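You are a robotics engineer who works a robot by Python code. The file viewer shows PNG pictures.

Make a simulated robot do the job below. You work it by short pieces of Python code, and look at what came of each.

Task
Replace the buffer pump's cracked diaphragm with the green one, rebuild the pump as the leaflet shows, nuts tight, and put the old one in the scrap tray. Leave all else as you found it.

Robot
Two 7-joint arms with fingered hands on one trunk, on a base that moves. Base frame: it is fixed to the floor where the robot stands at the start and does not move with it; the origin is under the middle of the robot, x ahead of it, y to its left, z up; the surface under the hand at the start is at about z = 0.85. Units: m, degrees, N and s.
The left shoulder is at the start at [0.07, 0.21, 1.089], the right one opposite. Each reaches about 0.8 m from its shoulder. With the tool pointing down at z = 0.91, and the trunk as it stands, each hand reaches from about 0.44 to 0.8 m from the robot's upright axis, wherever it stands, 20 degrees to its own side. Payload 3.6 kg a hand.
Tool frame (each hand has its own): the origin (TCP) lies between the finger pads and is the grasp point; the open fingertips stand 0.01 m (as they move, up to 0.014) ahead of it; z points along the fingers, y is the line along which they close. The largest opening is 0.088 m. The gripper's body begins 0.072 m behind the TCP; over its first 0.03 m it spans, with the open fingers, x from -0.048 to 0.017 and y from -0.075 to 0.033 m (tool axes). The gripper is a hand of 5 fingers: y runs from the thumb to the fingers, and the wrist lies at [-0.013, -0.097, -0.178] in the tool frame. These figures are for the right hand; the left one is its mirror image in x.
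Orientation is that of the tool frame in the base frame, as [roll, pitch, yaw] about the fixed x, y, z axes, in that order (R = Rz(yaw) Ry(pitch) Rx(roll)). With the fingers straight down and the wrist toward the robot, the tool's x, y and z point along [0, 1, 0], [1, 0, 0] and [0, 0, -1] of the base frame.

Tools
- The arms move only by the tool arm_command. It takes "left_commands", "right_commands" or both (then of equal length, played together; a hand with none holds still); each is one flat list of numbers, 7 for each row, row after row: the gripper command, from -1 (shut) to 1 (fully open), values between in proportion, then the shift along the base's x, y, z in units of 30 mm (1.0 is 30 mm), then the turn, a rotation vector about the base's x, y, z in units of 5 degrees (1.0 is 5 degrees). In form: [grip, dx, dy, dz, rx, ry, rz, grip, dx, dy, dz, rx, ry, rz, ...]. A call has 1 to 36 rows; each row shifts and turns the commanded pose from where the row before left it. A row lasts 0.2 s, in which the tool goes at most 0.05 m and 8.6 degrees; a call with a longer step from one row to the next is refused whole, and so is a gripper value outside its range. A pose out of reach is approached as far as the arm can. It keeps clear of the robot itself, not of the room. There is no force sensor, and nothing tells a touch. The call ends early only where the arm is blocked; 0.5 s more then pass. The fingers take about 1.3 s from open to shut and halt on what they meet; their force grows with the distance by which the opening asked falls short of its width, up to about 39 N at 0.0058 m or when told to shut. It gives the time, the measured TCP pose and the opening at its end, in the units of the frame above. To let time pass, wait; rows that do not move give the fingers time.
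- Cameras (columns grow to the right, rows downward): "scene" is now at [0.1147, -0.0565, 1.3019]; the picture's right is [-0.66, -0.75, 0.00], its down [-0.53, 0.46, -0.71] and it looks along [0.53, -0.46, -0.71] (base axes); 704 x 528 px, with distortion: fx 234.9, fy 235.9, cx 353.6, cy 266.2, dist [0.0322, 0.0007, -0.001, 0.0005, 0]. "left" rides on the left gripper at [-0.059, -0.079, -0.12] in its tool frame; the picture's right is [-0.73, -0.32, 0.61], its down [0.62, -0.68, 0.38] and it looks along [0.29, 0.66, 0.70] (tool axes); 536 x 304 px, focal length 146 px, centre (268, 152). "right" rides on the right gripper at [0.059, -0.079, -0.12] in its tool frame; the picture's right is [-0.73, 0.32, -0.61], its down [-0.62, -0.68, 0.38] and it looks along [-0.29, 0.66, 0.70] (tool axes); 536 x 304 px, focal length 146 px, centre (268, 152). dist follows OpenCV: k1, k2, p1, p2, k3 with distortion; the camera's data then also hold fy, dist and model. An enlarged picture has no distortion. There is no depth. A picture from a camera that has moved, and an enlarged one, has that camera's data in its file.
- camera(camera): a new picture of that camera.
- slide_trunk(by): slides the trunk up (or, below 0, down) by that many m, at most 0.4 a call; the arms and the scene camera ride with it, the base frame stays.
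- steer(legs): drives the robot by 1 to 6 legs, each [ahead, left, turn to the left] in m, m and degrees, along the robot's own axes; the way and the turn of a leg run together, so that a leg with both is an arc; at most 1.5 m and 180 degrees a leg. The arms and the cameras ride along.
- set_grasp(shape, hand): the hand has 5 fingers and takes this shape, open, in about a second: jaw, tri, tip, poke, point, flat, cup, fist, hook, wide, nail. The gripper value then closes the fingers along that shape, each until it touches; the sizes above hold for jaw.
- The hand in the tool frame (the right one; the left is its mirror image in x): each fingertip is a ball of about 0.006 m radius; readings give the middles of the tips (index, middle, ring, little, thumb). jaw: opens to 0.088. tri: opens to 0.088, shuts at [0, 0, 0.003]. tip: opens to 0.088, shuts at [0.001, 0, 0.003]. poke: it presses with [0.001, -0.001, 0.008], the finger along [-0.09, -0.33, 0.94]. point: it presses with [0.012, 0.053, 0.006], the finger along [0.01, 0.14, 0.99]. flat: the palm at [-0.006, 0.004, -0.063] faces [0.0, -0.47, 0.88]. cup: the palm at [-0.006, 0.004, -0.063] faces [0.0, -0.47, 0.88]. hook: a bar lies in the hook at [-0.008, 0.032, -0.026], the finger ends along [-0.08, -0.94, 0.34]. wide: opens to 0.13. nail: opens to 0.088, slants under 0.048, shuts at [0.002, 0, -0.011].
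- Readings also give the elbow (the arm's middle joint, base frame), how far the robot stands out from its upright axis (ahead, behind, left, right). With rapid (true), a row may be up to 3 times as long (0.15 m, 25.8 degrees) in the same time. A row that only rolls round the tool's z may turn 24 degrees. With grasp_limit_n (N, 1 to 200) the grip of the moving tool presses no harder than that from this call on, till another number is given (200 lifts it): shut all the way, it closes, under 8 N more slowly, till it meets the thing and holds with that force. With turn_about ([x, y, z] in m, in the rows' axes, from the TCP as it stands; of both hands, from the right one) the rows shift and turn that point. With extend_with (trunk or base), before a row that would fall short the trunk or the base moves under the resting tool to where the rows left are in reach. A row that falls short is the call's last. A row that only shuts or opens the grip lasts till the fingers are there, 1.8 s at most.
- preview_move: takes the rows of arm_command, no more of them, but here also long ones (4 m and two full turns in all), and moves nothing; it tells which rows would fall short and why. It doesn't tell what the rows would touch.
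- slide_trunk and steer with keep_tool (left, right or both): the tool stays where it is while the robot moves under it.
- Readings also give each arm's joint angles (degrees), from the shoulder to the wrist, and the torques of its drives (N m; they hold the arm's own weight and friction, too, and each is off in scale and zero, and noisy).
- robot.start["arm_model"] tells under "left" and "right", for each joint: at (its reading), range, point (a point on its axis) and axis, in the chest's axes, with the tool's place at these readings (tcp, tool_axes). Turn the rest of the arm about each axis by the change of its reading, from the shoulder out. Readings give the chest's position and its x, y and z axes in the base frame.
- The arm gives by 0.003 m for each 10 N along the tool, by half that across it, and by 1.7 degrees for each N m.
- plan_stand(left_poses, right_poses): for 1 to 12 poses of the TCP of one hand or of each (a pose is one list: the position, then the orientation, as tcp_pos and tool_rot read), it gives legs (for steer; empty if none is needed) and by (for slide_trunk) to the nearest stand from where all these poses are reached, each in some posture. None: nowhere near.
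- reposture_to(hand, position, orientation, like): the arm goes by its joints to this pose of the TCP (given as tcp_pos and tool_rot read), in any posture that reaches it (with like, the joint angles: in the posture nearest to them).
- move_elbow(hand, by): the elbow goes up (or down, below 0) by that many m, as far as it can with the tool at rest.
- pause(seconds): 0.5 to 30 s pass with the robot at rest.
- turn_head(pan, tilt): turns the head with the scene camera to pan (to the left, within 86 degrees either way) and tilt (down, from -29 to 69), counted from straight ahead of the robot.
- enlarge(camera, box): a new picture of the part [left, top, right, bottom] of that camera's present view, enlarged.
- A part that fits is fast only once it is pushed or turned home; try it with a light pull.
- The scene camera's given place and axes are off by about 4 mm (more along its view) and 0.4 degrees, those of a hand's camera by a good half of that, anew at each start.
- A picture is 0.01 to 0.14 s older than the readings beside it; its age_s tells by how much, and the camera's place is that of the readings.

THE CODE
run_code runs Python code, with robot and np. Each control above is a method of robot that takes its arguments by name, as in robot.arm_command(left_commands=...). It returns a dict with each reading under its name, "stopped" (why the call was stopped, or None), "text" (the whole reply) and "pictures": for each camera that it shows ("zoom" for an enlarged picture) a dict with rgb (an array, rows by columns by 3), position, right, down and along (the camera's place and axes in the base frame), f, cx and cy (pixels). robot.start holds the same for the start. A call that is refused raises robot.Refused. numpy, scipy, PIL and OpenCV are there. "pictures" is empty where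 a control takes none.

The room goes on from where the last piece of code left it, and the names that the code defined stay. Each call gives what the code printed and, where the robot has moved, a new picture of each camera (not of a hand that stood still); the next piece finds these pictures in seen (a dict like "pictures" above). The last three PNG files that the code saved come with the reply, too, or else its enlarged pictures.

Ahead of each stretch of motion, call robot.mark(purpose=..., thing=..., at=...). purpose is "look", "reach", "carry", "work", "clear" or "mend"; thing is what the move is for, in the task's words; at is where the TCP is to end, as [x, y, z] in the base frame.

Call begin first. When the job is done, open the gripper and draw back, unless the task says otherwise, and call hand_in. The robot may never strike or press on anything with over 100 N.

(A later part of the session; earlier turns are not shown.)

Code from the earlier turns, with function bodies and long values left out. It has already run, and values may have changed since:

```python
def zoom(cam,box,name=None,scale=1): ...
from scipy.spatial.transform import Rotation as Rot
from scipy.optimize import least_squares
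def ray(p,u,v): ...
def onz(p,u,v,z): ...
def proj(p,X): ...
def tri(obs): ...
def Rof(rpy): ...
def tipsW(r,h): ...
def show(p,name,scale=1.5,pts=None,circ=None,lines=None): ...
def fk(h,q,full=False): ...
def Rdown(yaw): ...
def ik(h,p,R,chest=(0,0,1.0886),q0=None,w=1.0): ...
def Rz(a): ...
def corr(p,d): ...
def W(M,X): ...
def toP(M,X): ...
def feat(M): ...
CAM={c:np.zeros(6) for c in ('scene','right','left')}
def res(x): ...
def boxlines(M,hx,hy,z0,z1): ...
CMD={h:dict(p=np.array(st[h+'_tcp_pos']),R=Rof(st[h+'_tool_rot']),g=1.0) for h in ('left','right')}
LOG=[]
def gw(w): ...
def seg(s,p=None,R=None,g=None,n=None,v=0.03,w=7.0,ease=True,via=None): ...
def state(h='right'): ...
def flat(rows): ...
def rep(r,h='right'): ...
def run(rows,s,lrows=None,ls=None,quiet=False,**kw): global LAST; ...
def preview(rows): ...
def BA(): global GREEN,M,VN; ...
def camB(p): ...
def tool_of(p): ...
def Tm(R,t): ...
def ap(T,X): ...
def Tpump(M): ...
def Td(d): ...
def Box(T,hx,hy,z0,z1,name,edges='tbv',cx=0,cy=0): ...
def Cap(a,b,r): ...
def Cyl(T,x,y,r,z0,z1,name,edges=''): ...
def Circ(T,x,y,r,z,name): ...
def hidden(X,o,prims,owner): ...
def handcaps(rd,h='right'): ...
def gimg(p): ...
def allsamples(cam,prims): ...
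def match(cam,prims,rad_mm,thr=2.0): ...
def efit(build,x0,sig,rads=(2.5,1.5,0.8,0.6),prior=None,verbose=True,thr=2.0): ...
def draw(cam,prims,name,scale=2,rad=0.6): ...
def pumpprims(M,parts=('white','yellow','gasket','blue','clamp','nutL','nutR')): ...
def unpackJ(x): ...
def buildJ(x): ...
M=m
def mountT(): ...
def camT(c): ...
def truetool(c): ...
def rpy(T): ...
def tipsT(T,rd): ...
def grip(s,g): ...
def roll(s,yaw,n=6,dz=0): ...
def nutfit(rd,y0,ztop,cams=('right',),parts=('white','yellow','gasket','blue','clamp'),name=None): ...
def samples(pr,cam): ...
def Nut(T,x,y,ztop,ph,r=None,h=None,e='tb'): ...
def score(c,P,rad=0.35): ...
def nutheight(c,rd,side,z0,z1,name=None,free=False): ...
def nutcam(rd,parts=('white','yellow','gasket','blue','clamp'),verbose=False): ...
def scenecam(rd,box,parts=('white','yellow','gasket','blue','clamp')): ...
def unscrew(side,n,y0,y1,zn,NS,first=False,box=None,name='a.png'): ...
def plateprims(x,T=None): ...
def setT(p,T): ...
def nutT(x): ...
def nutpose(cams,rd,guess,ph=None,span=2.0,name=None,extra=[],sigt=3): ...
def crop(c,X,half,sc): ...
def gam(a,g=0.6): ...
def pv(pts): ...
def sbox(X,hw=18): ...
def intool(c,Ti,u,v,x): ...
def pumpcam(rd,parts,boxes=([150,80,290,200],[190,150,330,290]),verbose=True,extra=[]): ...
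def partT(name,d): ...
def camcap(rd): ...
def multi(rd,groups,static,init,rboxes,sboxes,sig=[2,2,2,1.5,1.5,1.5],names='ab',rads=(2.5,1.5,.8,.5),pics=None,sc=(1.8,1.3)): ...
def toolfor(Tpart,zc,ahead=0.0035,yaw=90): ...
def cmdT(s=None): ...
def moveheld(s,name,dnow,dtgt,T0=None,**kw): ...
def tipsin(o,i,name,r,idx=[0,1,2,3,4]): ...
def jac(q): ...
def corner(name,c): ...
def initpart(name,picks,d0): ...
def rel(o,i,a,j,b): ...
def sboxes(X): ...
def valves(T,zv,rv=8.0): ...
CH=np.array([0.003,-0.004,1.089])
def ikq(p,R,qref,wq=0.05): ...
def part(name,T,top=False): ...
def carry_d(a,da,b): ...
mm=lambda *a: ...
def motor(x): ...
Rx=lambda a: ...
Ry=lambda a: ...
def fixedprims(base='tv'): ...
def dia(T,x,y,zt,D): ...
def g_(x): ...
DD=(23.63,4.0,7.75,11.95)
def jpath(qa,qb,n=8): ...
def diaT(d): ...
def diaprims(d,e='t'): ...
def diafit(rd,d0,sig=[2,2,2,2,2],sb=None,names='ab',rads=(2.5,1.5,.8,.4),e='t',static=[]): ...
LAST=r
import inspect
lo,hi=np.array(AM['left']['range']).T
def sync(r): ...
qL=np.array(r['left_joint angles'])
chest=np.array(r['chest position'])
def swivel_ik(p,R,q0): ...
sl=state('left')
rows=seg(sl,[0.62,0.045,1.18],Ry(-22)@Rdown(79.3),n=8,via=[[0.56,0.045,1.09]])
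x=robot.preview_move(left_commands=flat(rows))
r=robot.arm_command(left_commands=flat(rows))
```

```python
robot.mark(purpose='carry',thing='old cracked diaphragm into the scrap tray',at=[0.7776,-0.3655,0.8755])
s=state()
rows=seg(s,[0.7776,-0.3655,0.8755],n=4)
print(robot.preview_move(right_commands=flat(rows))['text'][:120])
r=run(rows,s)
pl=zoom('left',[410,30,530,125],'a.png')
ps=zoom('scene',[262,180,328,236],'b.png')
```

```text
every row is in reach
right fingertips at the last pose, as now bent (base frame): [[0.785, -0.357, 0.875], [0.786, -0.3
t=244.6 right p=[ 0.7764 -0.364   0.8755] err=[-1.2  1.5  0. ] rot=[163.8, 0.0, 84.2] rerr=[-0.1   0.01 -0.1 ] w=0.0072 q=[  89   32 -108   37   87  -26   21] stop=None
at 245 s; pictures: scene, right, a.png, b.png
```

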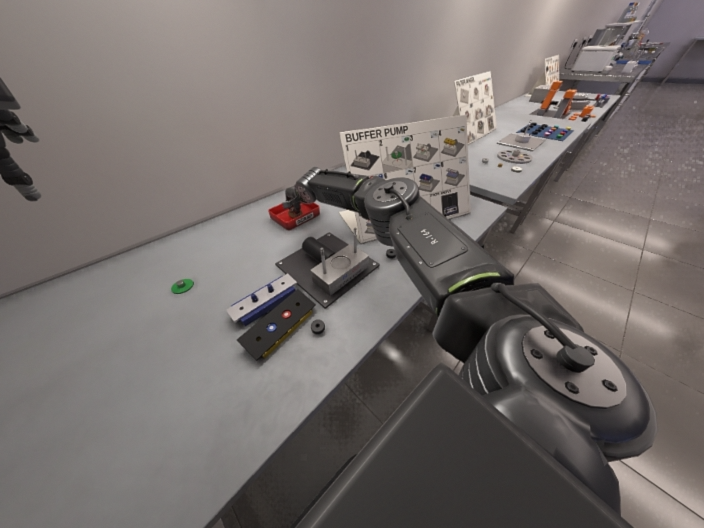

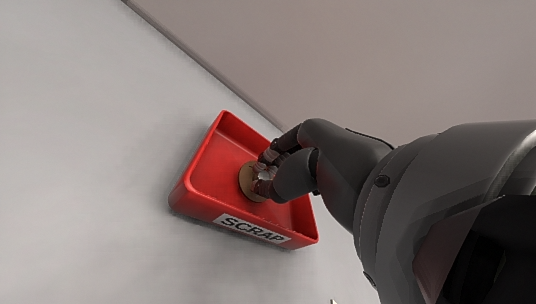

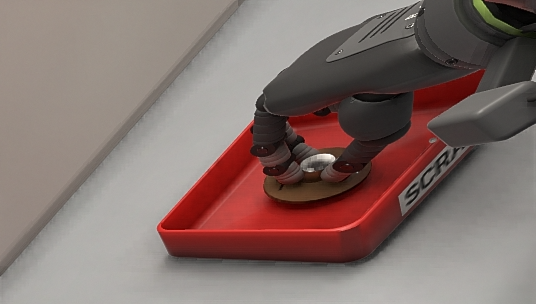

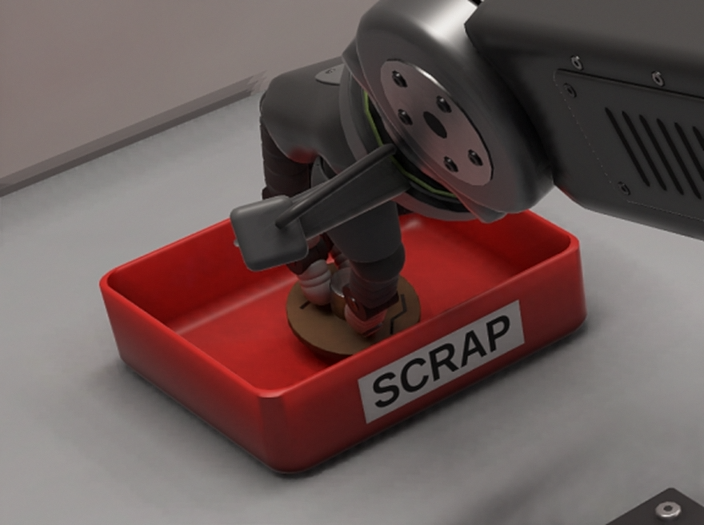

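```python
s=state()
rows=grip(s,gw(0.028))
up=seg(s,[0.773,-0.3655,0.915],n=3,ease=False)
s2={k:(v.copy() if hasattr(v,'copy') else v) for k,v in s.items()}
s2['g']=gw(0.034)
go=seg(s2,[0.6904,0.0108,0.897],Rdown(112),v=0.04,via=[[0.765,-0.33,0.975],[0.71,-0.05,0.97]])
print(len(go),np.round(go,2)[:,1:4].tolist())
print(robot.preview_move(right_commands=flat(rows+up+go))['text'][:200])
robot.mark(purpose='clear',thing='old cracked diaphragm',at=[0.773,-0.3655,0.915])
r=run(rows+up,s)
ps=zoom('scene',[262,180,328,236],'b.png')
```

```text
14 [[-0.07, 0.34, 0.37], [-0.13, 0.61, 0.35], [-0.17, 0.84, 0.28], [-0.21, 1.0, 0.2], [-0.23, 1.12, 0.12], [-0.25, 1.19, 0.05], [-0.26, 1.23, -0.03], [-0.26, 1.23, -0.1], [-0.26, 1.18, -0.18], [-0.24, 1.1, -0.25], [-0.22, 0.97, -0.31], [-0.2, 0.8, -0.37], [-0.16, 0.59, -0.39], [-0.11, 0.35, -0.35]]
every row is in reach
right fingertips at the last pose, as now bent (base frame): [[0.693, 0.022, 0.895], [0.702, 0.009, 0.895], [0.694, -0.008, 0.953], [0.697, -0.018, 0.957], [0.68, 0.008, 0.896]]
t=247.1 right p=[ 0.7717 -0.3644  0.9154] err=[-1.3  1.1  0.4] rot=[163.8, 0.0, 84.2] rerr=[-0.1   0.01 -0.1 ] w=0.0257 q=[  94   36 -109   45   83  -30   26] stop=None
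at 247 s; pictures: scene, right, b.png
```

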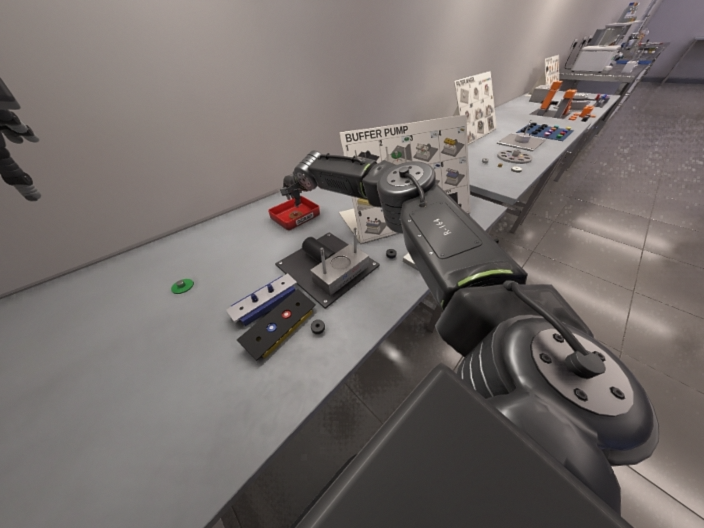

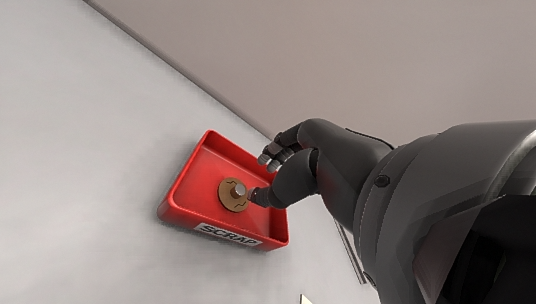

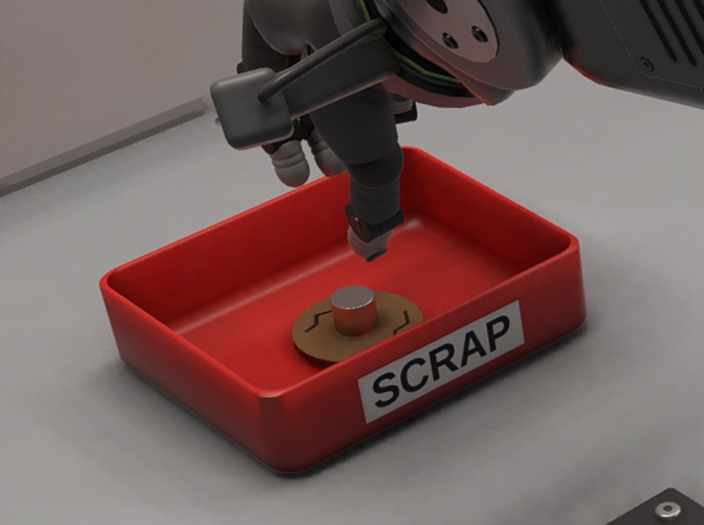

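```python
robot.mark(purpose='reach',thing='green diaphragm',at=[0.6904,0.0108,0.8667])
s=state();s['g']=gw(0.034)
go=seg(s,[0.6904,0.0108,0.892],Rdown(112),v=0.04,via=[[0.765,-0.33,0.975],[0.71,-0.05,0.97]])
r=run(go,s)
pl=zoom('left',[330,150,460,270],'a.png')
ps=zoom('scene',sbox([0.6904,0.0108,0.875],30),'b.png')
pr=zoom('right',[200,110,310,230],'c.png')
```

```text
t=251.0 right p=[0.692  0.0122 0.8938] err=[1.6 1.4 1.8] rot=[179.9, 0.2, 112.0] rerr=[-0.15 -0.17  0.  ] w=0.0309 q=[  97    6 -108   53   88  -46   31] stop=None
at 251 s; pictures: scene, right, a.png, b.png, c.png
```

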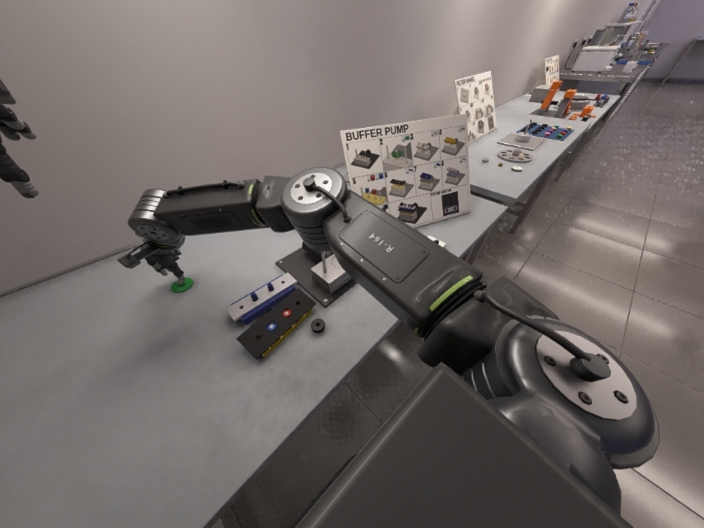

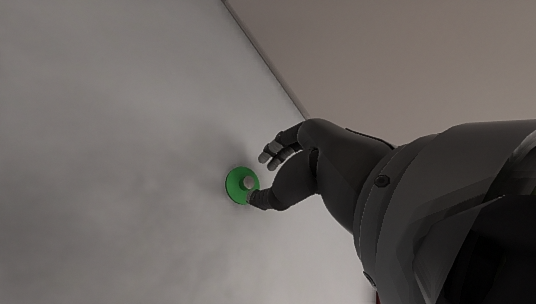

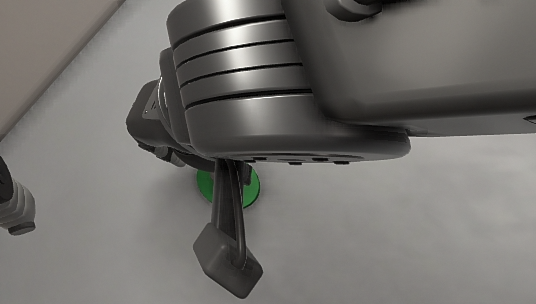

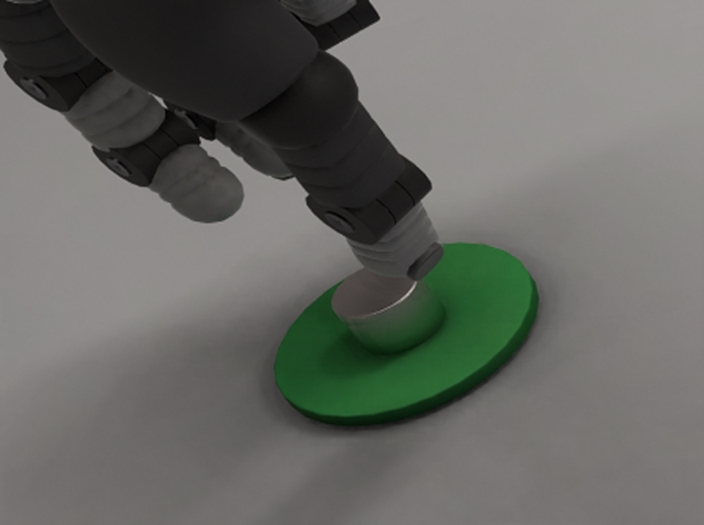

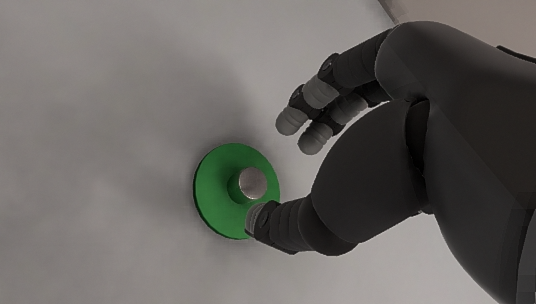

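```python
g0=toP(M,np.array([0.6904,0.0108,0.8562])) if len(inspect.signature(toP).parameters)==2 else toP(np.array([0.6904,0.0108,0.8562]))
print(g0)
```

```text
[[256.2567 298.2725 856.2   ]]
at 251 s; pictures: none, as the robot has not moved
```

```python
g0=np.ravel(g0)
og=diafit(r,[g0[0],g0[1],g0[2],0,0],sig=[3,3,0.3,.1,.1],sb=sbox([0.6904,0.0108,0.865],22),rads=(4,2.5,1.5,.8,.4))
print(W(M,og['d'][:3]))
```

```text
n [57, 57, 50, 108] rms 0.75
true tool [0.6903 0.0103 0.8944] [-179.98    0.19  112.07] d [-0.1 -0.5  2.4] cams [ 0.02  2.11 -0.78 -0.09  0.02 -0.02  0.43 -0.22 -0.76  0.01 -0.06  0.04]
dia [257.25 298.72 855.98   0.02  -0.01] [0.47 0.28 0.26 0.09 0.09]
tips [[18.5, 12.7, 35.8], [22.8, -0.6, 34.8], [-23.2, -8.1, 35.8]]
[[0.6913 0.0113 0.856 ]]
at 251 s; pictures: a.png, b.png
```

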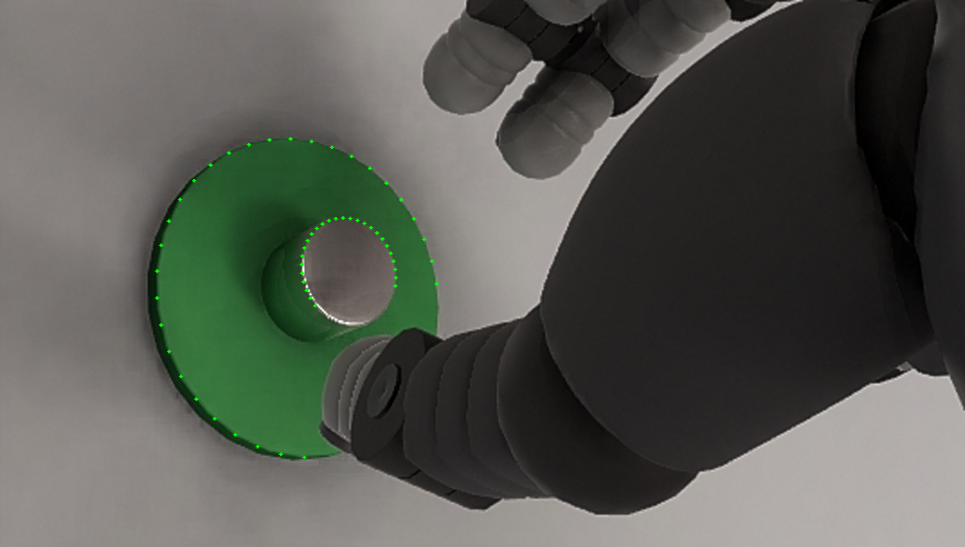

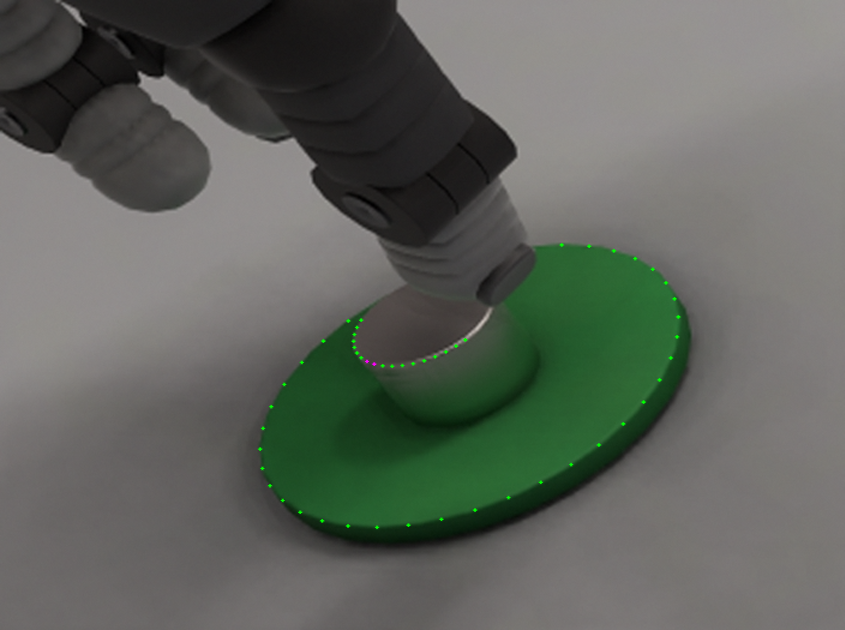

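```python
s=state()
rows=seg(s,[0.6912,0.0116,0.8648],n=4)
r=run(rows,s)
og=diafit(r,og['d'],sig=[2,2,0.2,.1,.1],sb=sbox([0.6904,0.0108,0.865],22))
```

```text
t=252.3 right p=[0.6928 0.0142 0.8655] err=[1.6 2.6 0.7] rot=[-180.0, 0.3, 112.0] rerr=[-0.28 -0.11  0.  ] w=0.0309 q=[  94    6 -109   52   86  -44   31] stop=None
n [42, 43, 31, 95] rms 0.81
true tool [0.6916 0.0113 0.8663] [179.93   0.17 112.06] d [ 0.4 -0.3  1.5] cams [ 1.71  1.91 -0.93 -0.07  0.07 -0.01  0.46 -0.2  -0.95  0.02 -0.05 -0.02]
dia [256.94 298.89 855.85   0.03   0.  ] [0.46 0.29 0.19 0.09 0.1 ]
tips [[20.2, 13.5, 7.8], [24.6, 0.2, 6.8], [-21.4, -7.4, 7.7]]
at 252 s; pictures: scene, right, a.png, b.png
```

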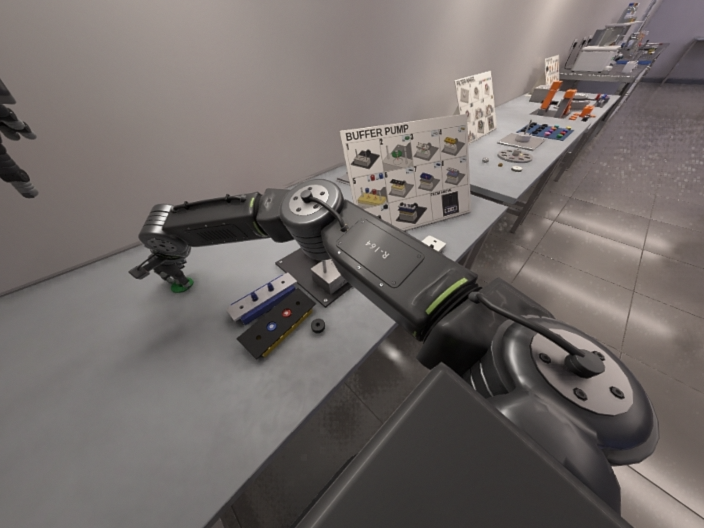

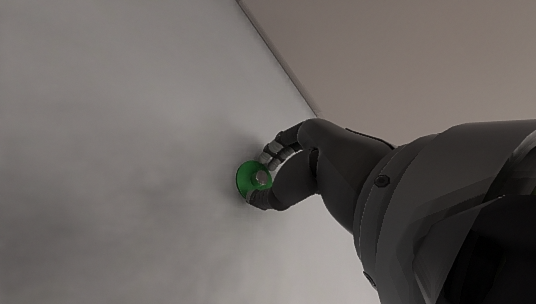

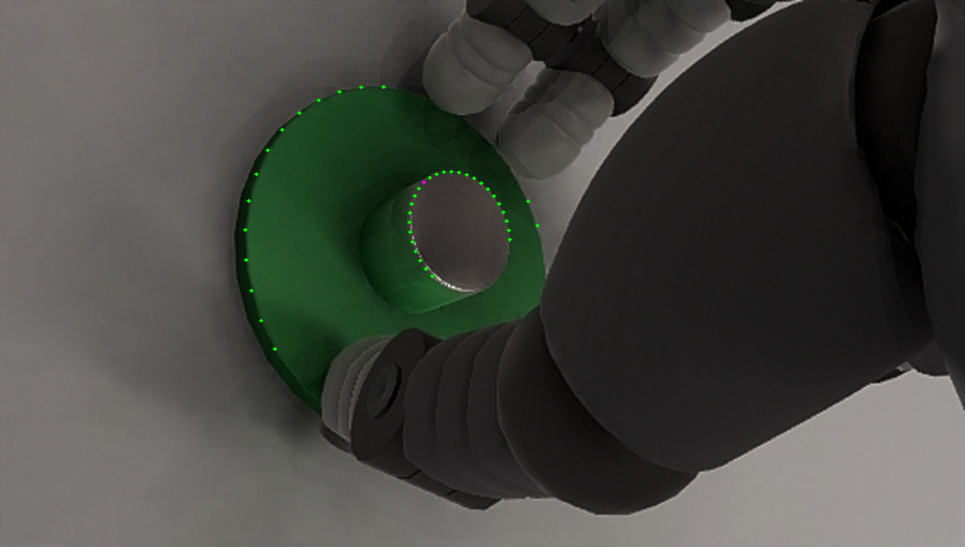

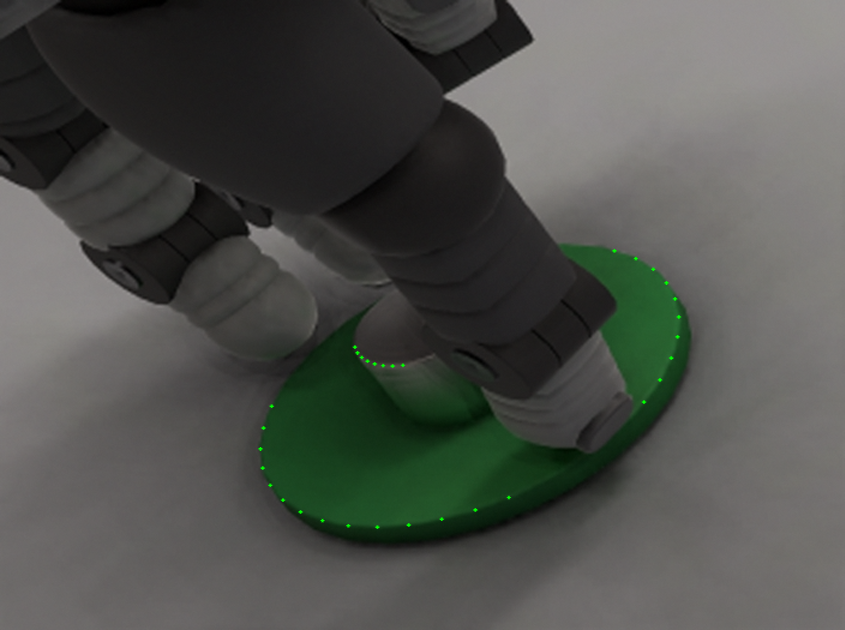

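```python
robot.mark(purpose='carry',thing='green diaphragm to the pump',at=[0.4597,-0.3077,0.912])
s=state()
r=run(grip(s,-1),s,grasp_limit_n=10)
print(r['right_fingertips'])
s=state()
r=run(seg(s,[0.6912,0.0116,0.890],n=3),s)
og=diafit(r,og['d']+[0,0,25,0,0],sig=[2,2,2,3,3],sb=sbox([0.6904,0.0108,0.885],22))
for e in LOG[-22:]: print(e['time'],e['right_tcp_pos'],e['right_tool_rot'],e['right_grip_width'])
```

```text
t=253.7 right p=[0.6929 0.0144 0.8653] err=[1.7 2.8 0.5] rot=[179.9, 0.3, 112.0] rerr=[-0.24 -0.21  0.  ] w=0.0062 q=[  94    6 -109   52   86  -44   31] stop=None
[[0.007, 0.0091, 0.0039], [-0.0071, 0.0096, 0.0036], [-0.0217, -0.0061, -0.0493], [-0.0303, -0.0069, -0.0544], [-0.0001, -0.0108, 0.0034]]
t=254.8 right p=[0.6909 0.0131 0.8903] err=[-0.3  1.5  0.3] rot=[179.9, 0.3, 112.0] rerr=[-0.24 -0.21  0.  ] w=0.0058 q=[  96    7 -108   54   86  -46   32] stop=None
n [23, 26, 32, 103] rms 0.85
true tool [0.6911 0.0102 0.8902] [179.94   0.24 112.06] d [-0.1 -1.4  0.2] cams [ 1.27  1.3   0.2  -0.05  0.05 -0.01  0.34 -0.17 -0.79  0.02 -0.03 -0.05]
dia [255.78 298.65 880.21   1.2   -0.02] [0.86 0.29 0.72 0.28 0.39]
tips [[8.6, 9.0, 7.3], [12.4, -4.8, 6.5], [-9.1, -4.2, 6.7]]
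187.2 [0.4605, -0.3069, 0.941] [179.9, -0.1, 94.6] 0.031
189.4 [0.4597, -0.3071, 0.9955] [179.9, 0.0, 94.6] 0.0305
193.6 [0.4256, -0.1056, 0.8711] [177.7, 2.7, 93.2] 0.0244
197.9 [0.4267, -0.1084, 0.8702] [176.8, 2.7, 93.2] 0.028
199.8 [0.4245, -0.1097, 0.8667] [178.0, 2.9, 93.1] 0.0678
203.4 [0.4583, -0.3068, 0.9892] [179.7, -0.2, 94.7] 0.066
205.4 [0.4608, -0.3048, 0.9142] [179.4, -0.1, 94.5] 0.0628
208.0 [0.4596, -0.3052, 0.9133] [179.6, -0.2, 94.7] 0.0456
209.4 [0.4586, -0.3055, 0.93] [179.8, -0.3, 94.6] 0.0505
212.0 [0.4603, -0.3055, 1.0007] [179.9, 2.5, 94.6] 0.0411
216.4 [0.3651, -0.5373, 0.8636] [-179.7, 2.5, 94.7] 0.0422
219.3 [0.3777, -0.5114, 0.9908] [-179.9, 0.2, 96.6] 0.0306
226.1 [0.46, -0.3063, 0.9108] [179.7, 0.0, 98.0] 0.0305
228.1 [0.4598, -0.3063, 0.9109] [179.7, 0.0, 98.0] 0.0069
229.3 [0.4604, -0.3068, 0.9419] [179.7, -0.1, 98.0] 0.0069
234.0 [0.7774, -0.3654, 0.8955] [163.8, -0.1, 84.3] 0.0072
244.6 [0.7764, -0.364, 0.8755] [163.8, 0.0, 84.2] 0.0072
247.1 [0.7717, -0.3644, 0.9154] [163.8, 0.0, 84.2] 0.0257
251.0 [0.692, 0.0122, 0.8938] [179.9, 0.2, 112.0] 0.0309
252.3 [0.6928, 0.0142, 0.8655] [-180.0, 0.3, 112.0] 0.0309
253.7 [0.6929, 0.0144, 0.8653] [179.9, 0.3, 112.0] 0.0062
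254.8 [0.6909, 0.0131, 0.8903] [179.9, 0.3, 112.0] 0.0058
at 255 s; pictures: scene, right, a.png, b.png
```

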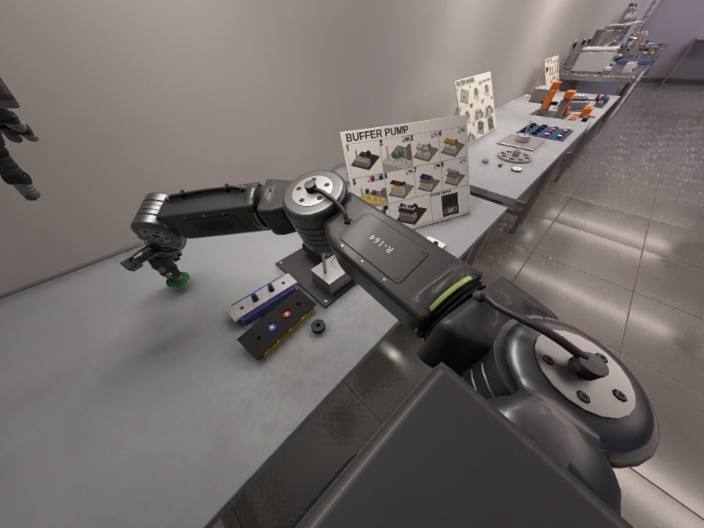

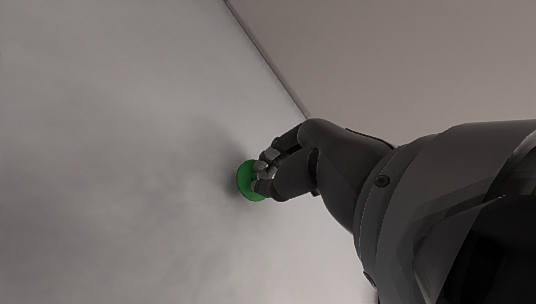

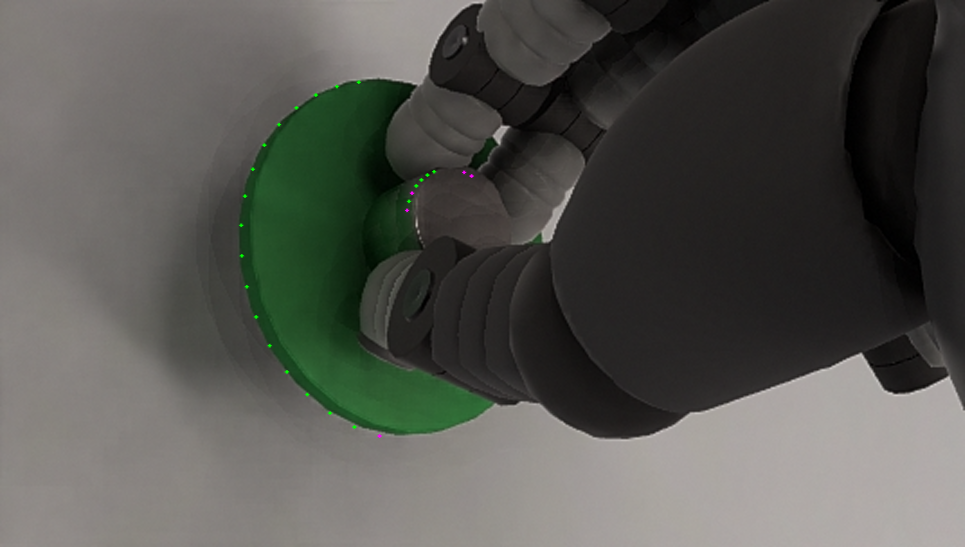

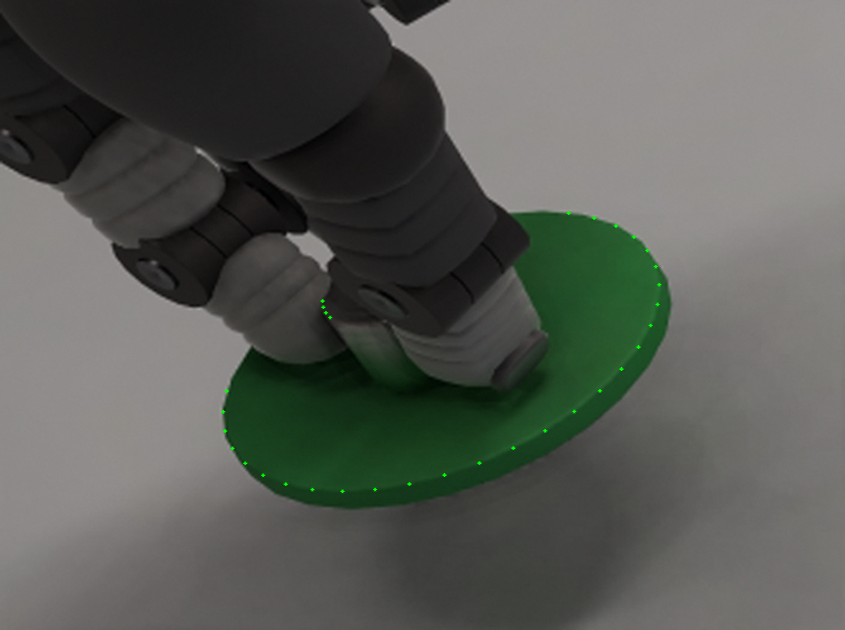

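```python
for e in LOG[-14:-8]: print(e['time'],e['right_tcp_pos'],e['right_joint angles'],e['right_elbow'])
print(CH, r['chest position'])
q0=np.array(r['right_joint angles'])
def jpath2(qa,qb,n=10):
    for t in np.linspace(0,1,n+1):
        a,b,ps=fk('right',qa*(1-t)+qb*t,True);print('  tcp',(a+CH).round(3),'tilt',round(float(np.degrees(np.arccos(min(1,-b[2,2]))))),'elbow',(ps[3]+CH).round(3),'wrist',(ps[5]+CH).round(3))
qa,e=ikq([0.67,-0.02,0.97],Rdown(110),q0);print(qa.round(),e)
for qref in ([-10,110,20,126,80,-60,45],[30,110,-20,126,90,-55,45],[60,100,-50,120,90,-55,45]):
    qb,e=ikq([0.4597,-0.3072,1.02],Rdown(98),qref);print(qb.round(),e);jpath2(qa,qb,6)
```

```text
209.4 [0.4586, -0.3055, 0.93] [-40.0, 100.3, 40.4, 129.0, 68.2, -58.2, 49.9] [0.133, -0.511, 1.1313]
212.0 [0.4603, -0.3055, 1.0007] [-31.5, 104.4, 44.6, 126.5, 79.3, -66.6, 45.6] [0.1386, -0.5024, 1.1606]
216.4 [0.3651, -0.5373, 0.8636] [-47.9, 60.8, 57.9, 109.9, 78.0, -65.2, -11.5] [-0.016, -0.4902, 0.9928]
219.3 [0.3777, -0.5114, 0.9908] [-46.5, 71.3, 74.2, 109.6, 88.5, -81.6, -4.4] [0.0258, -0.5101, 1.0339]
226.1 [0.46, -0.3063, 0.9108] [115.3, 82.5, -116.5, 127.8, 66.4, -58.2, 44.3] [0.1361, -0.5117, 1.1057]
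228.1 [0.4598, -0.3063, 0.9109] [115.3, 82.5, -116.5, 127.8, 66.4, -58.2, 44.3] [0.1361, -0.5117, 1.1057]
[ 0.003 -0.004  1.089] [0.0043, 0.0002, 1.0931]
[ 105.   14. -106.   65.   88.  -54.   35.] 0.00022013194005441635
[-13. 110.  24. 123.  91. -57.  38.] 0.00025259391934515763
  tcp [ 0.67 -0.02  0.97] tilt 0 elbow [ 0.366 -0.261  1.161] wrist [ 0.583 -0.065  1.148]
  tcp [ 0.634 -0.059  0.913] tilt 24 elbow [ 0.349 -0.342  1.071] wrist [ 0.58  -0.162  1.079]
  tcp [ 0.607 -0.155  0.892] tilt 39 elbow [ 0.286 -0.417  1.008] wrist [ 0.546 -0.283  1.036]
  tcp [ 0.567 -0.275  0.896] tilt 41 elbow [ 0.201 -0.475  0.996] wrist [ 0.48  -0.395  1.035]
  tcp [ 0.516 -0.364  0.935] tilt 32 elbow [ 0.127 -0.511  1.039] wrist [ 0.41  -0.452  1.084]
  tcp [ 0.48  -0.377  0.991] tilt 17 elbow [ 0.097 -0.518  1.118] wrist [ 0.373 -0.429  1.156]
  tcp [ 0.46  -0.307  1.02 ] tilt 0 elbow [ 0.122 -0.496  1.199] wrist [ 0.366 -0.333  1.198]
[ -4. 123.   9. 123.  98. -43.  37.] 0.0007339072177841003
  tcp [ 0.67 -0.02  0.97] tilt 0 elbow [ 0.366 -0.261  1.161] wrist [ 0.583 -0.065  1.148]
  tcp [ 0.641 -0.079  0.913] tilt 24 elbow [ 0.345 -0.352  1.076] wrist [ 0.581 -0.18   1.078]
  tcp [ 0.613 -0.186  0.891] tilt 38 elbow [ 0.275 -0.432  1.022] wrist [ 0.541 -0.309  1.034]
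  tcp [ 0.568 -0.308  0.9  ] tilt 40 elbow [ 0.184 -0.49   1.021] wrist [ 0.468 -0.419  1.037]
  tcp [ 0.514 -0.39   0.947] tilt 31 elbow [ 0.109 -0.518  1.077] wrist [ 0.397 -0.47   1.092]
  tcp [ 0.48  -0.39   1.004] tilt 17 elbow [ 0.081 -0.51   1.169] wrist [ 0.364 -0.437  1.165]
  tcp [ 0.46  -0.307  1.02 ] tilt 0 elbow [ 0.112 -0.467  1.258] wrist [ 0.366 -0.333  1.198]
[ 91.  80. -69. 123.  81. -78.  36.] 0.0027859421898700234
  tcp [ 0.67 -0.02  0.97] tilt 0 elbow [ 0.366 -0.261  1.161] wrist [ 0.583 -0.065  1.148]
  tcp [ 0.645 -0.067  0.969] tilt 5 elbow [ 0.354 -0.317  1.148] wrist [ 0.57  -0.119  1.149]
  tcp [ 0.618 -0.115  0.975] tilt 8 elbow [ 0.332 -0.37   1.135] wrist [ 0.548 -0.173  1.156]
  tcp [ 0.586 -0.164  0.986] tilt 9 elbow [ 0.299 -0.417  1.123] wrist [ 0.515 -0.224  1.166]
  tcp [ 0.55  -0.214  0.998] tilt 8 elbow [ 0.257 -0.457  1.113] wrist [ 0.473 -0.27   1.177]
  tcp [ 0.507 -0.263  1.01 ] tilt 5 elbow [ 0.207 -0.488  1.105] wrist [ 0.422 -0.308  1.189]
  tcp [ 0.46  -0.307  1.02 ] tilt 0 elbow [ 0.152 -0.509  1.102] wrist [ 0.366 -0.333  1.198]
at 255 s; pictures: none, as the robot has not moved
```

```python
s=state()
rows=seg(s,[0.4597,-0.3072,1.0],Rdown(98),v=0.04,via=[[0.68,0.0,0.99],[0.55,-0.22,1.03]],ease=True)
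P=CMD['right']['p']+np.cumsum(np.array(rows)[:,1:4]*0.03,0);print(P.round(3).tolist())
rows+=seg(s,[0.4597,-0.3072,0.926],n=5)
print(robot.preview_move(right_commands=flat(rows))['text'][:100])
r=run(rows,s)
od=diafit(r,[0,0,916,0,0],sig=[2,2,2,3,3],e='tb',rads=(3,2,1.2,.8,.4))
```

```text
[[0.689, 0.008, 0.904], [0.683, -0.0, 0.923], [0.673, -0.016, 0.941], [0.659, -0.037, 0.958], [0.643, -0.063, 0.973], [0.624, -0.091, 0.985], [0.604, -0.121, 0.994], [0.583, -0.152, 1.001], [0.562, -0.182, 1.006], [0.541, -0.211, 1.009], [0.52, -0.238, 1.01], [0.501, -0.262, 1.009], [0.484, -0.281, 1.006], [0.47, -0.297, 1.003], [0.46, -0.307, 1.0]]
every row is in reach
right fingertips at the last pose, as now bent (base frame): [[0.468, -0.296, 
t=260.0 right p=[ 0.459  -0.3058  0.9294] err=[-0.7  1.4  3.4] rot=[179.6, 0.1, 98.0] rerr=[-0.04 -0.41  0.  ] w=0.0049 q=[ 118   83 -117  128   69  -60   43] stop=None
n [57, 211, 113, 210] rms 0.81
true tool [ 0.4595 -0.3062  0.9302] [179.68   0.07  98.  ] d [-0.2  1.   4.2] cams [ 0.7   0.38 -0.87  0.02  0.02 -0.02 -0.03  0.31  0.26  0.05 -0.01  0.02]
dia [  1.79   1.33 919.13   0.47   1.4 ] [0.2  0.15 0.38 0.61 0.52]
tips [[6.3, 8.4, 8.0], [8.7, -7.6, 7.4], [-11.9, -1.9, 7.5]]
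at 260 s; pictures: scene, right, a.png, b.png
```

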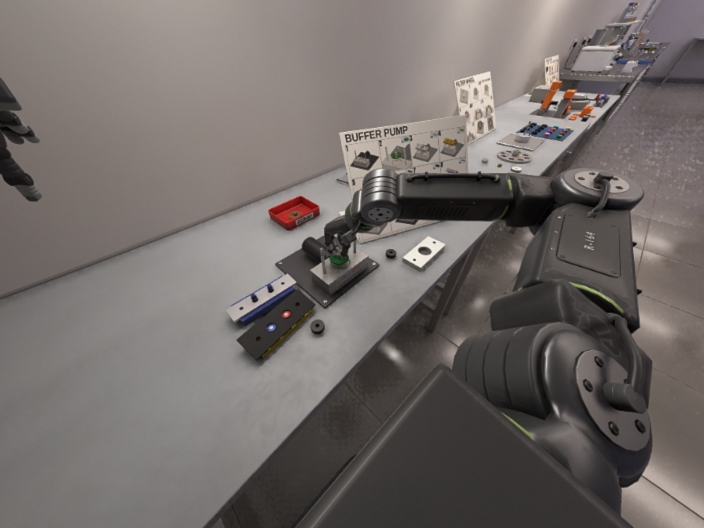

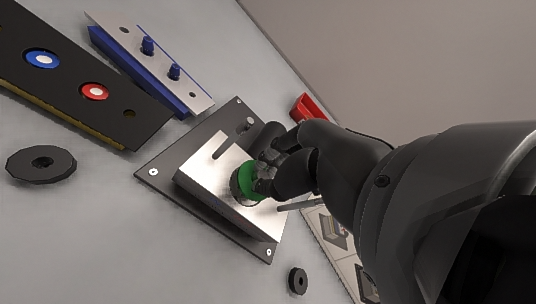

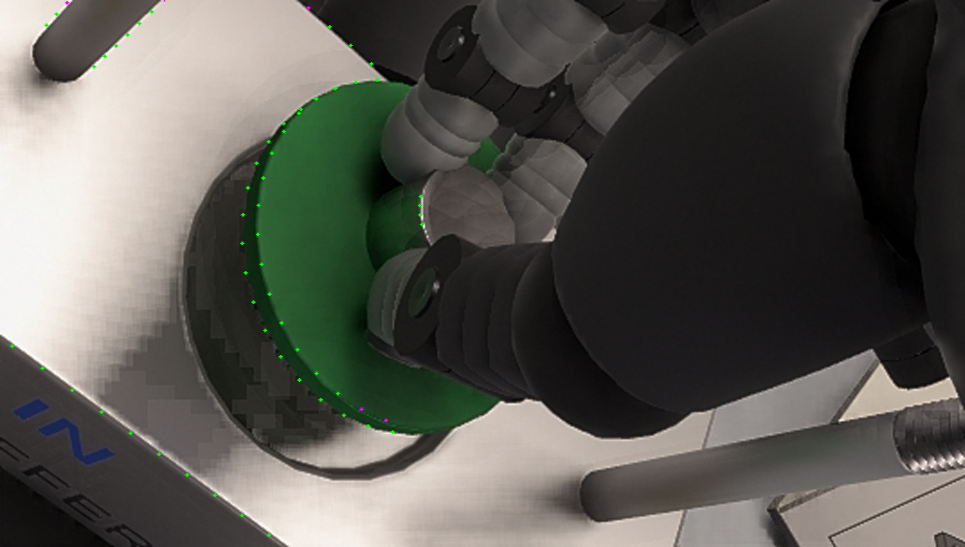

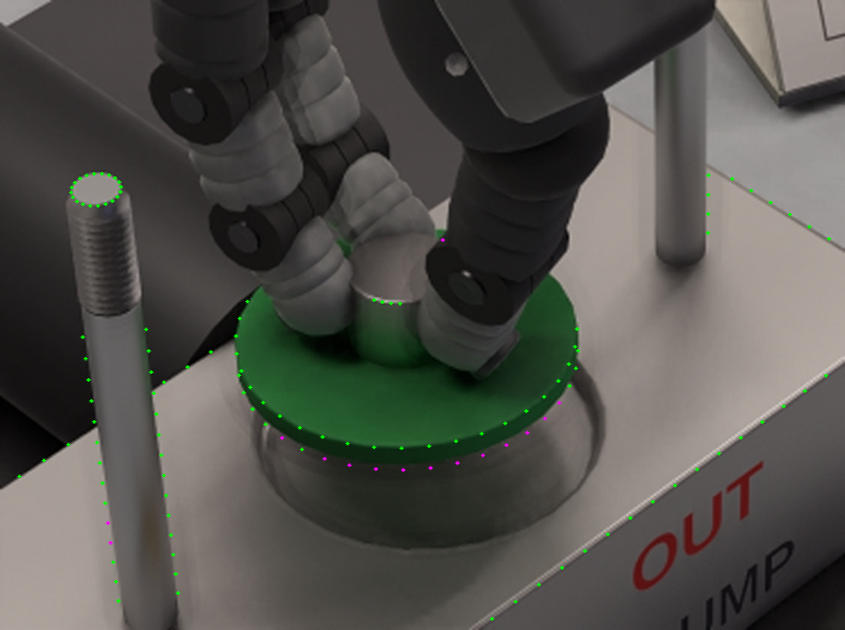

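```python
for e in LOG:
    if e['time'] in (226.1,228.1,229.3,260.0): print(e['time'],e['right_tcp_pos'],e['right_joint angles'],e['right_joint torques'],e['chest position'],e['trunk travel left (down, up)'])
print(DD, r['right_fingertips'])
ps=zoom('scene',[335,212,379,252],'a.png')
pl=zoom('left',[440,60,536,170],'b.png')
pr=zoom('right',[270,160,400,240],'c.png')
```

```text
226.1 [0.46, -0.3063, 0.9108] [115.3, 82.5, -116.5, 127.8, 66.4, -58.2, 44.3] [5.01, -5.05, 4.19, 0.05, -0.23, 0.28, 0.02] [0.0031, -0.0038, 1.0896] [-0.626, 0.314]
228.1 [0.4598, -0.3063, 0.9109] [115.3, 82.5, -116.5, 127.8, 66.4, -58.2, 44.3] [5.3, -6.51, 4.55, -0.4, -0.26, 0.42, 0.0] [0.0031, -0.0038, 1.0896] [-0.626, 0.314]
229.3 [0.4604, -0.3068, 0.9419] [117.9, 82.4, -112.9, 127.3, 71.7, -62.4, 41.8] [5.7, -7.16, 4.52, -0.92, -0.14, 0.24, -0.06] [0.0031, -0.0038, 1.0896] [-0.626, 0.314]
260.0 [0.459, -0.3058, 0.9294] [118.4, 82.9, -117.1, 127.7, 68.8, -59.6, 43.0] [5.0, -7.08, 4.3, -0.7, -0.21, 0.31, 0.02] [0.0038, -0.0019, 1.0934] [-0.629, 0.311]
(23.63, 4.0, 7.75, 11.95) [[0.0077, 0.0089, 0.0032], [-0.0084, 0.0103, 0.004], [-0.0216, -0.0038, -0.0556], [-0.0309, -0.0037, -0.0596], [-0.0016, -0.0099, 0.0033]]
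at 260 s; pictures: a.png, b.png, c.png
```

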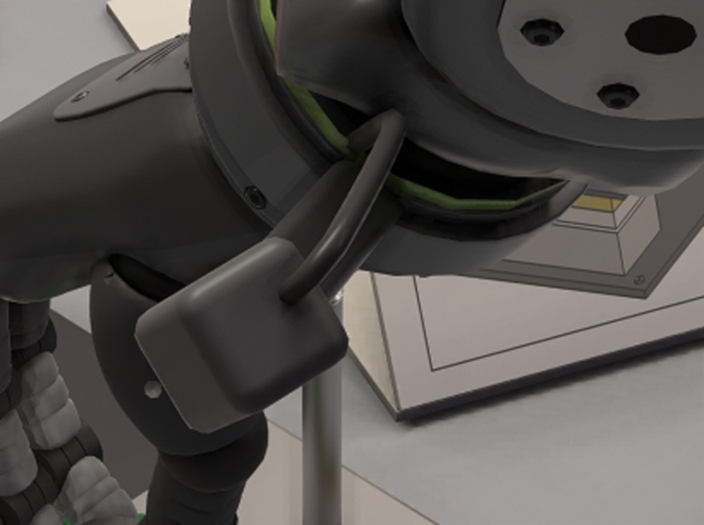

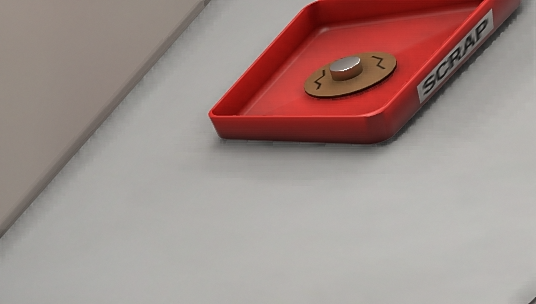

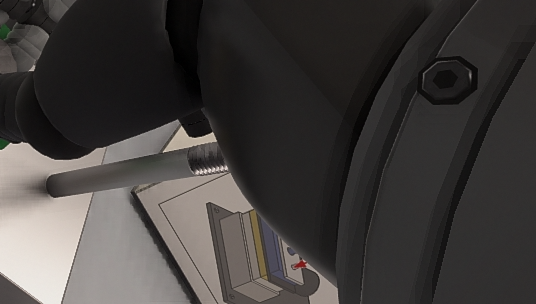

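```python
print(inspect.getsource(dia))
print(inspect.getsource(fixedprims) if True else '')
print(diaprims([0,0,919,0,0]))
```

```text
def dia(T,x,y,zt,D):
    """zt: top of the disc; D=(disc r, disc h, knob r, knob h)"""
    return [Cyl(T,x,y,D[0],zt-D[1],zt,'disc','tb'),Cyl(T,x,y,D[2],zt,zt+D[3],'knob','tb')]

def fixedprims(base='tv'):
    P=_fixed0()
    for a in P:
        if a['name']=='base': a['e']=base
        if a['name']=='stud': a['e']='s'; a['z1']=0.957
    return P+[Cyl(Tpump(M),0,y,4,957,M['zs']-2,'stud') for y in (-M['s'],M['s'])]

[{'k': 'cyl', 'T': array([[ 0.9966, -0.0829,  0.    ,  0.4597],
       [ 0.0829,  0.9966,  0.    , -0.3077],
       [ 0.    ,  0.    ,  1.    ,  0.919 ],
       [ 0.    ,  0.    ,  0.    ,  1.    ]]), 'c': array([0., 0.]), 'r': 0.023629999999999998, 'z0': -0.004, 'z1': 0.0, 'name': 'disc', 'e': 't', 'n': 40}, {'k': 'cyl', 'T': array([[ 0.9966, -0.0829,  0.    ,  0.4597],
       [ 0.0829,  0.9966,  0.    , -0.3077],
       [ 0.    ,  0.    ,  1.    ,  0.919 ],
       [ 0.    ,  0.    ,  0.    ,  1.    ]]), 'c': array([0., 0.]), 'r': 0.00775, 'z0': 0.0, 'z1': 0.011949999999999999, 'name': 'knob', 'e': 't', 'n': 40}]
at 260 s; pictures: none, as the robot has not moved
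```

```python
def diafit2(rd,d0,th=2.8,rec=(0,0,24.8),sig=[2,2,2,2,2],names='ab',rads=(2,1.2,.8,.4)):
    rp=[zoom('right',b) for b in ([215,150,305,215],[165,90,300,260])];sp=[zoom('scene',b) for b in ([318,238,362,274],[285,212,385,300])]
    hc=handcaps(rd);hc=[dict(h,r=h['r']*0.85) for h in hc];cc=camcap(rd);fx=fixedprims()
    def build(x):
        D=dia(diaT(x[12:17]),0,0,0,(x[21],x[17],DD[2],DD[3]));D[1]['e']='t'
        Rr=Cyl(Tpump(M),x[18],x[19],x[20],M['zb']-0.01,M['zb']+0.01,'rec','t')
        P=fx+D+[Rr]
        for a in D+[Rr]: a['n']=48
        return [(corr(p,CAM['right']+x[:6]),P+hc) for p in rp]+[(corr(p,CAM['scene']+x[6:12]),P+hc+cc) for p in sp]
    x,sd=efit(build,np.r_[np.zeros(12),d0,th,rec,DD[0]],np.r_[[.7,.7,.7,.08,.08,.08]*2,sig,.5,.3,.3,.5,.3],rads=rads)
    b=build(x);T=truetool(b[0][0]);print('true tool',T[:3,3],rpy(T),'d',((T[:3,3]-CMD['right']['p'])*1000).round(1),'cams',x[:12].round(2));print('dia',x[12:].round(2),sd[12:].round(2))
    if 'a' in names: draw(*b[0],'a.png',1.8,0.4)
    if 'b' in names: draw(*b[2],'b.png',1.2,0.4)
    return dict(d=x[12:17],x=x[12:],T=T)
od=diafit2(r,od['d'])
```

```text
n [89, 243, 164, 257] rms 0.75
true tool [ 0.4596 -0.3061  0.9302] [179.68   0.09  98.  ] d [-0.1  1.1  4.2] cams [ 0.6   0.25 -0.79  0.01  0.03 -0.03 -0.01  0.28  0.32  0.05 -0.01  0.01]
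dia [  1.31   1.7  919.36   1.29   2.18   2.94  -0.22  -0.13  24.9   23.65] [0.18 0.15 0.26 0.41 0.32 0.08 0.11 0.09 0.08 0.06]
at 260 s; pictures: a.png, b.png
```

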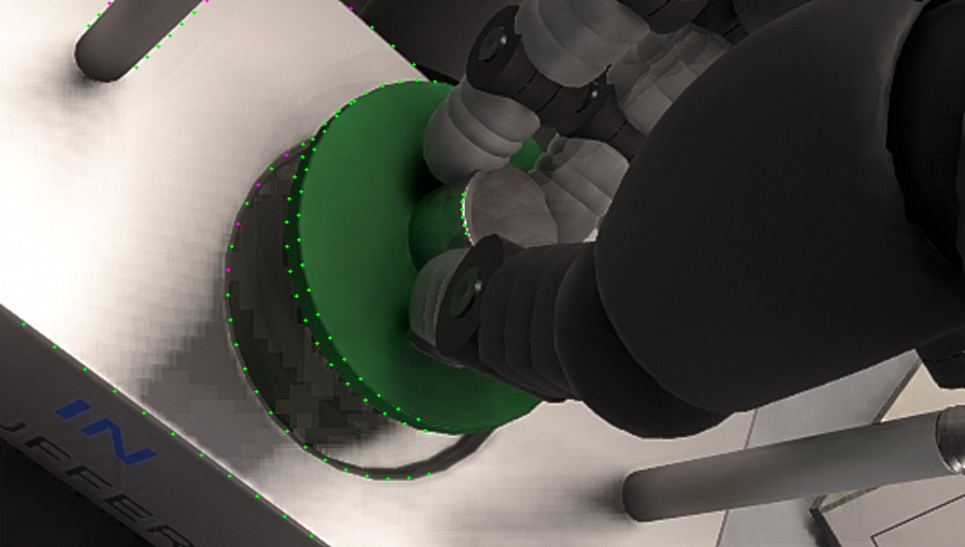

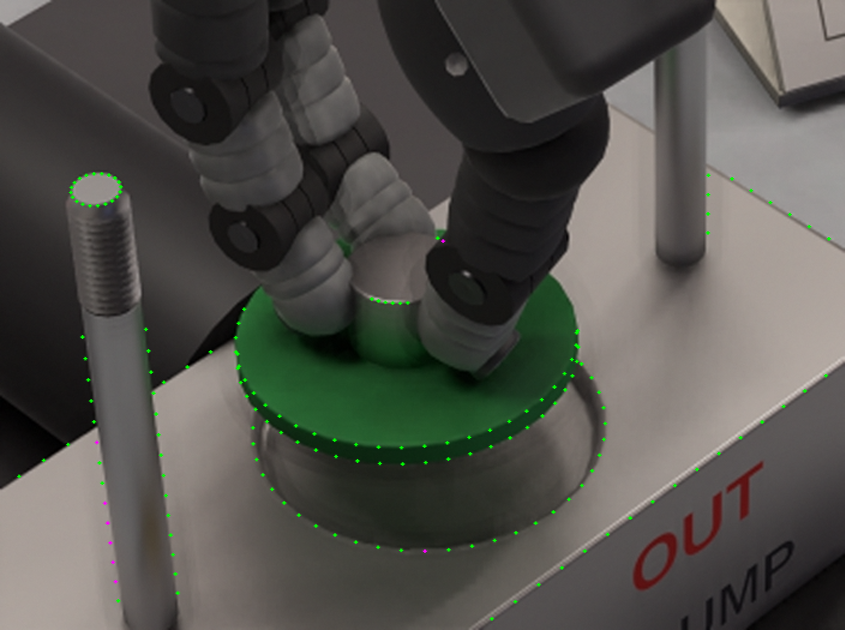

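```python
s=state()
T=diaT([-0.1,-0.1,905.8,0,0])@np.linalg.inv(diaT(od['d']))@cmdT()
rows=seg(s,T[:3,3],T[:3,:3],n=4)
r=run(rows,s)
od=diafit2(r,[0,0,905.8,0,0])
```

```text
t=261.2 right p=[ 0.4583 -0.3078  0.9141] err=[0.1 1.2 1.7] rot=[177.7, 1.5, 98.0] rerr=[-0.06 -0.21  0.03] w=0.0048 q=[ 116   84 -118  130   62  -57   45] stop=None
n [83, 251, 156, 244] rms 0.71
true tool [ 0.4578 -0.3085  0.915 ] [177.74   1.52  97.96] d [-0.4  0.5  2.6] cams [ 1.8  -0.69 -1.05  0.05  0.04  0.    0.05  0.26  0.34  0.05 -0.02  0.01]
dia [ -0.13  -0.64 904.13   0.6   -0.18   0.14   0.01  -0.11  24.85  23.59] [0.2  0.17 0.31 0.55 0.39 0.09 0.09 0.11 0.08 0.06]
at 261 s; pictures: scene, right, a.png, b.png
```

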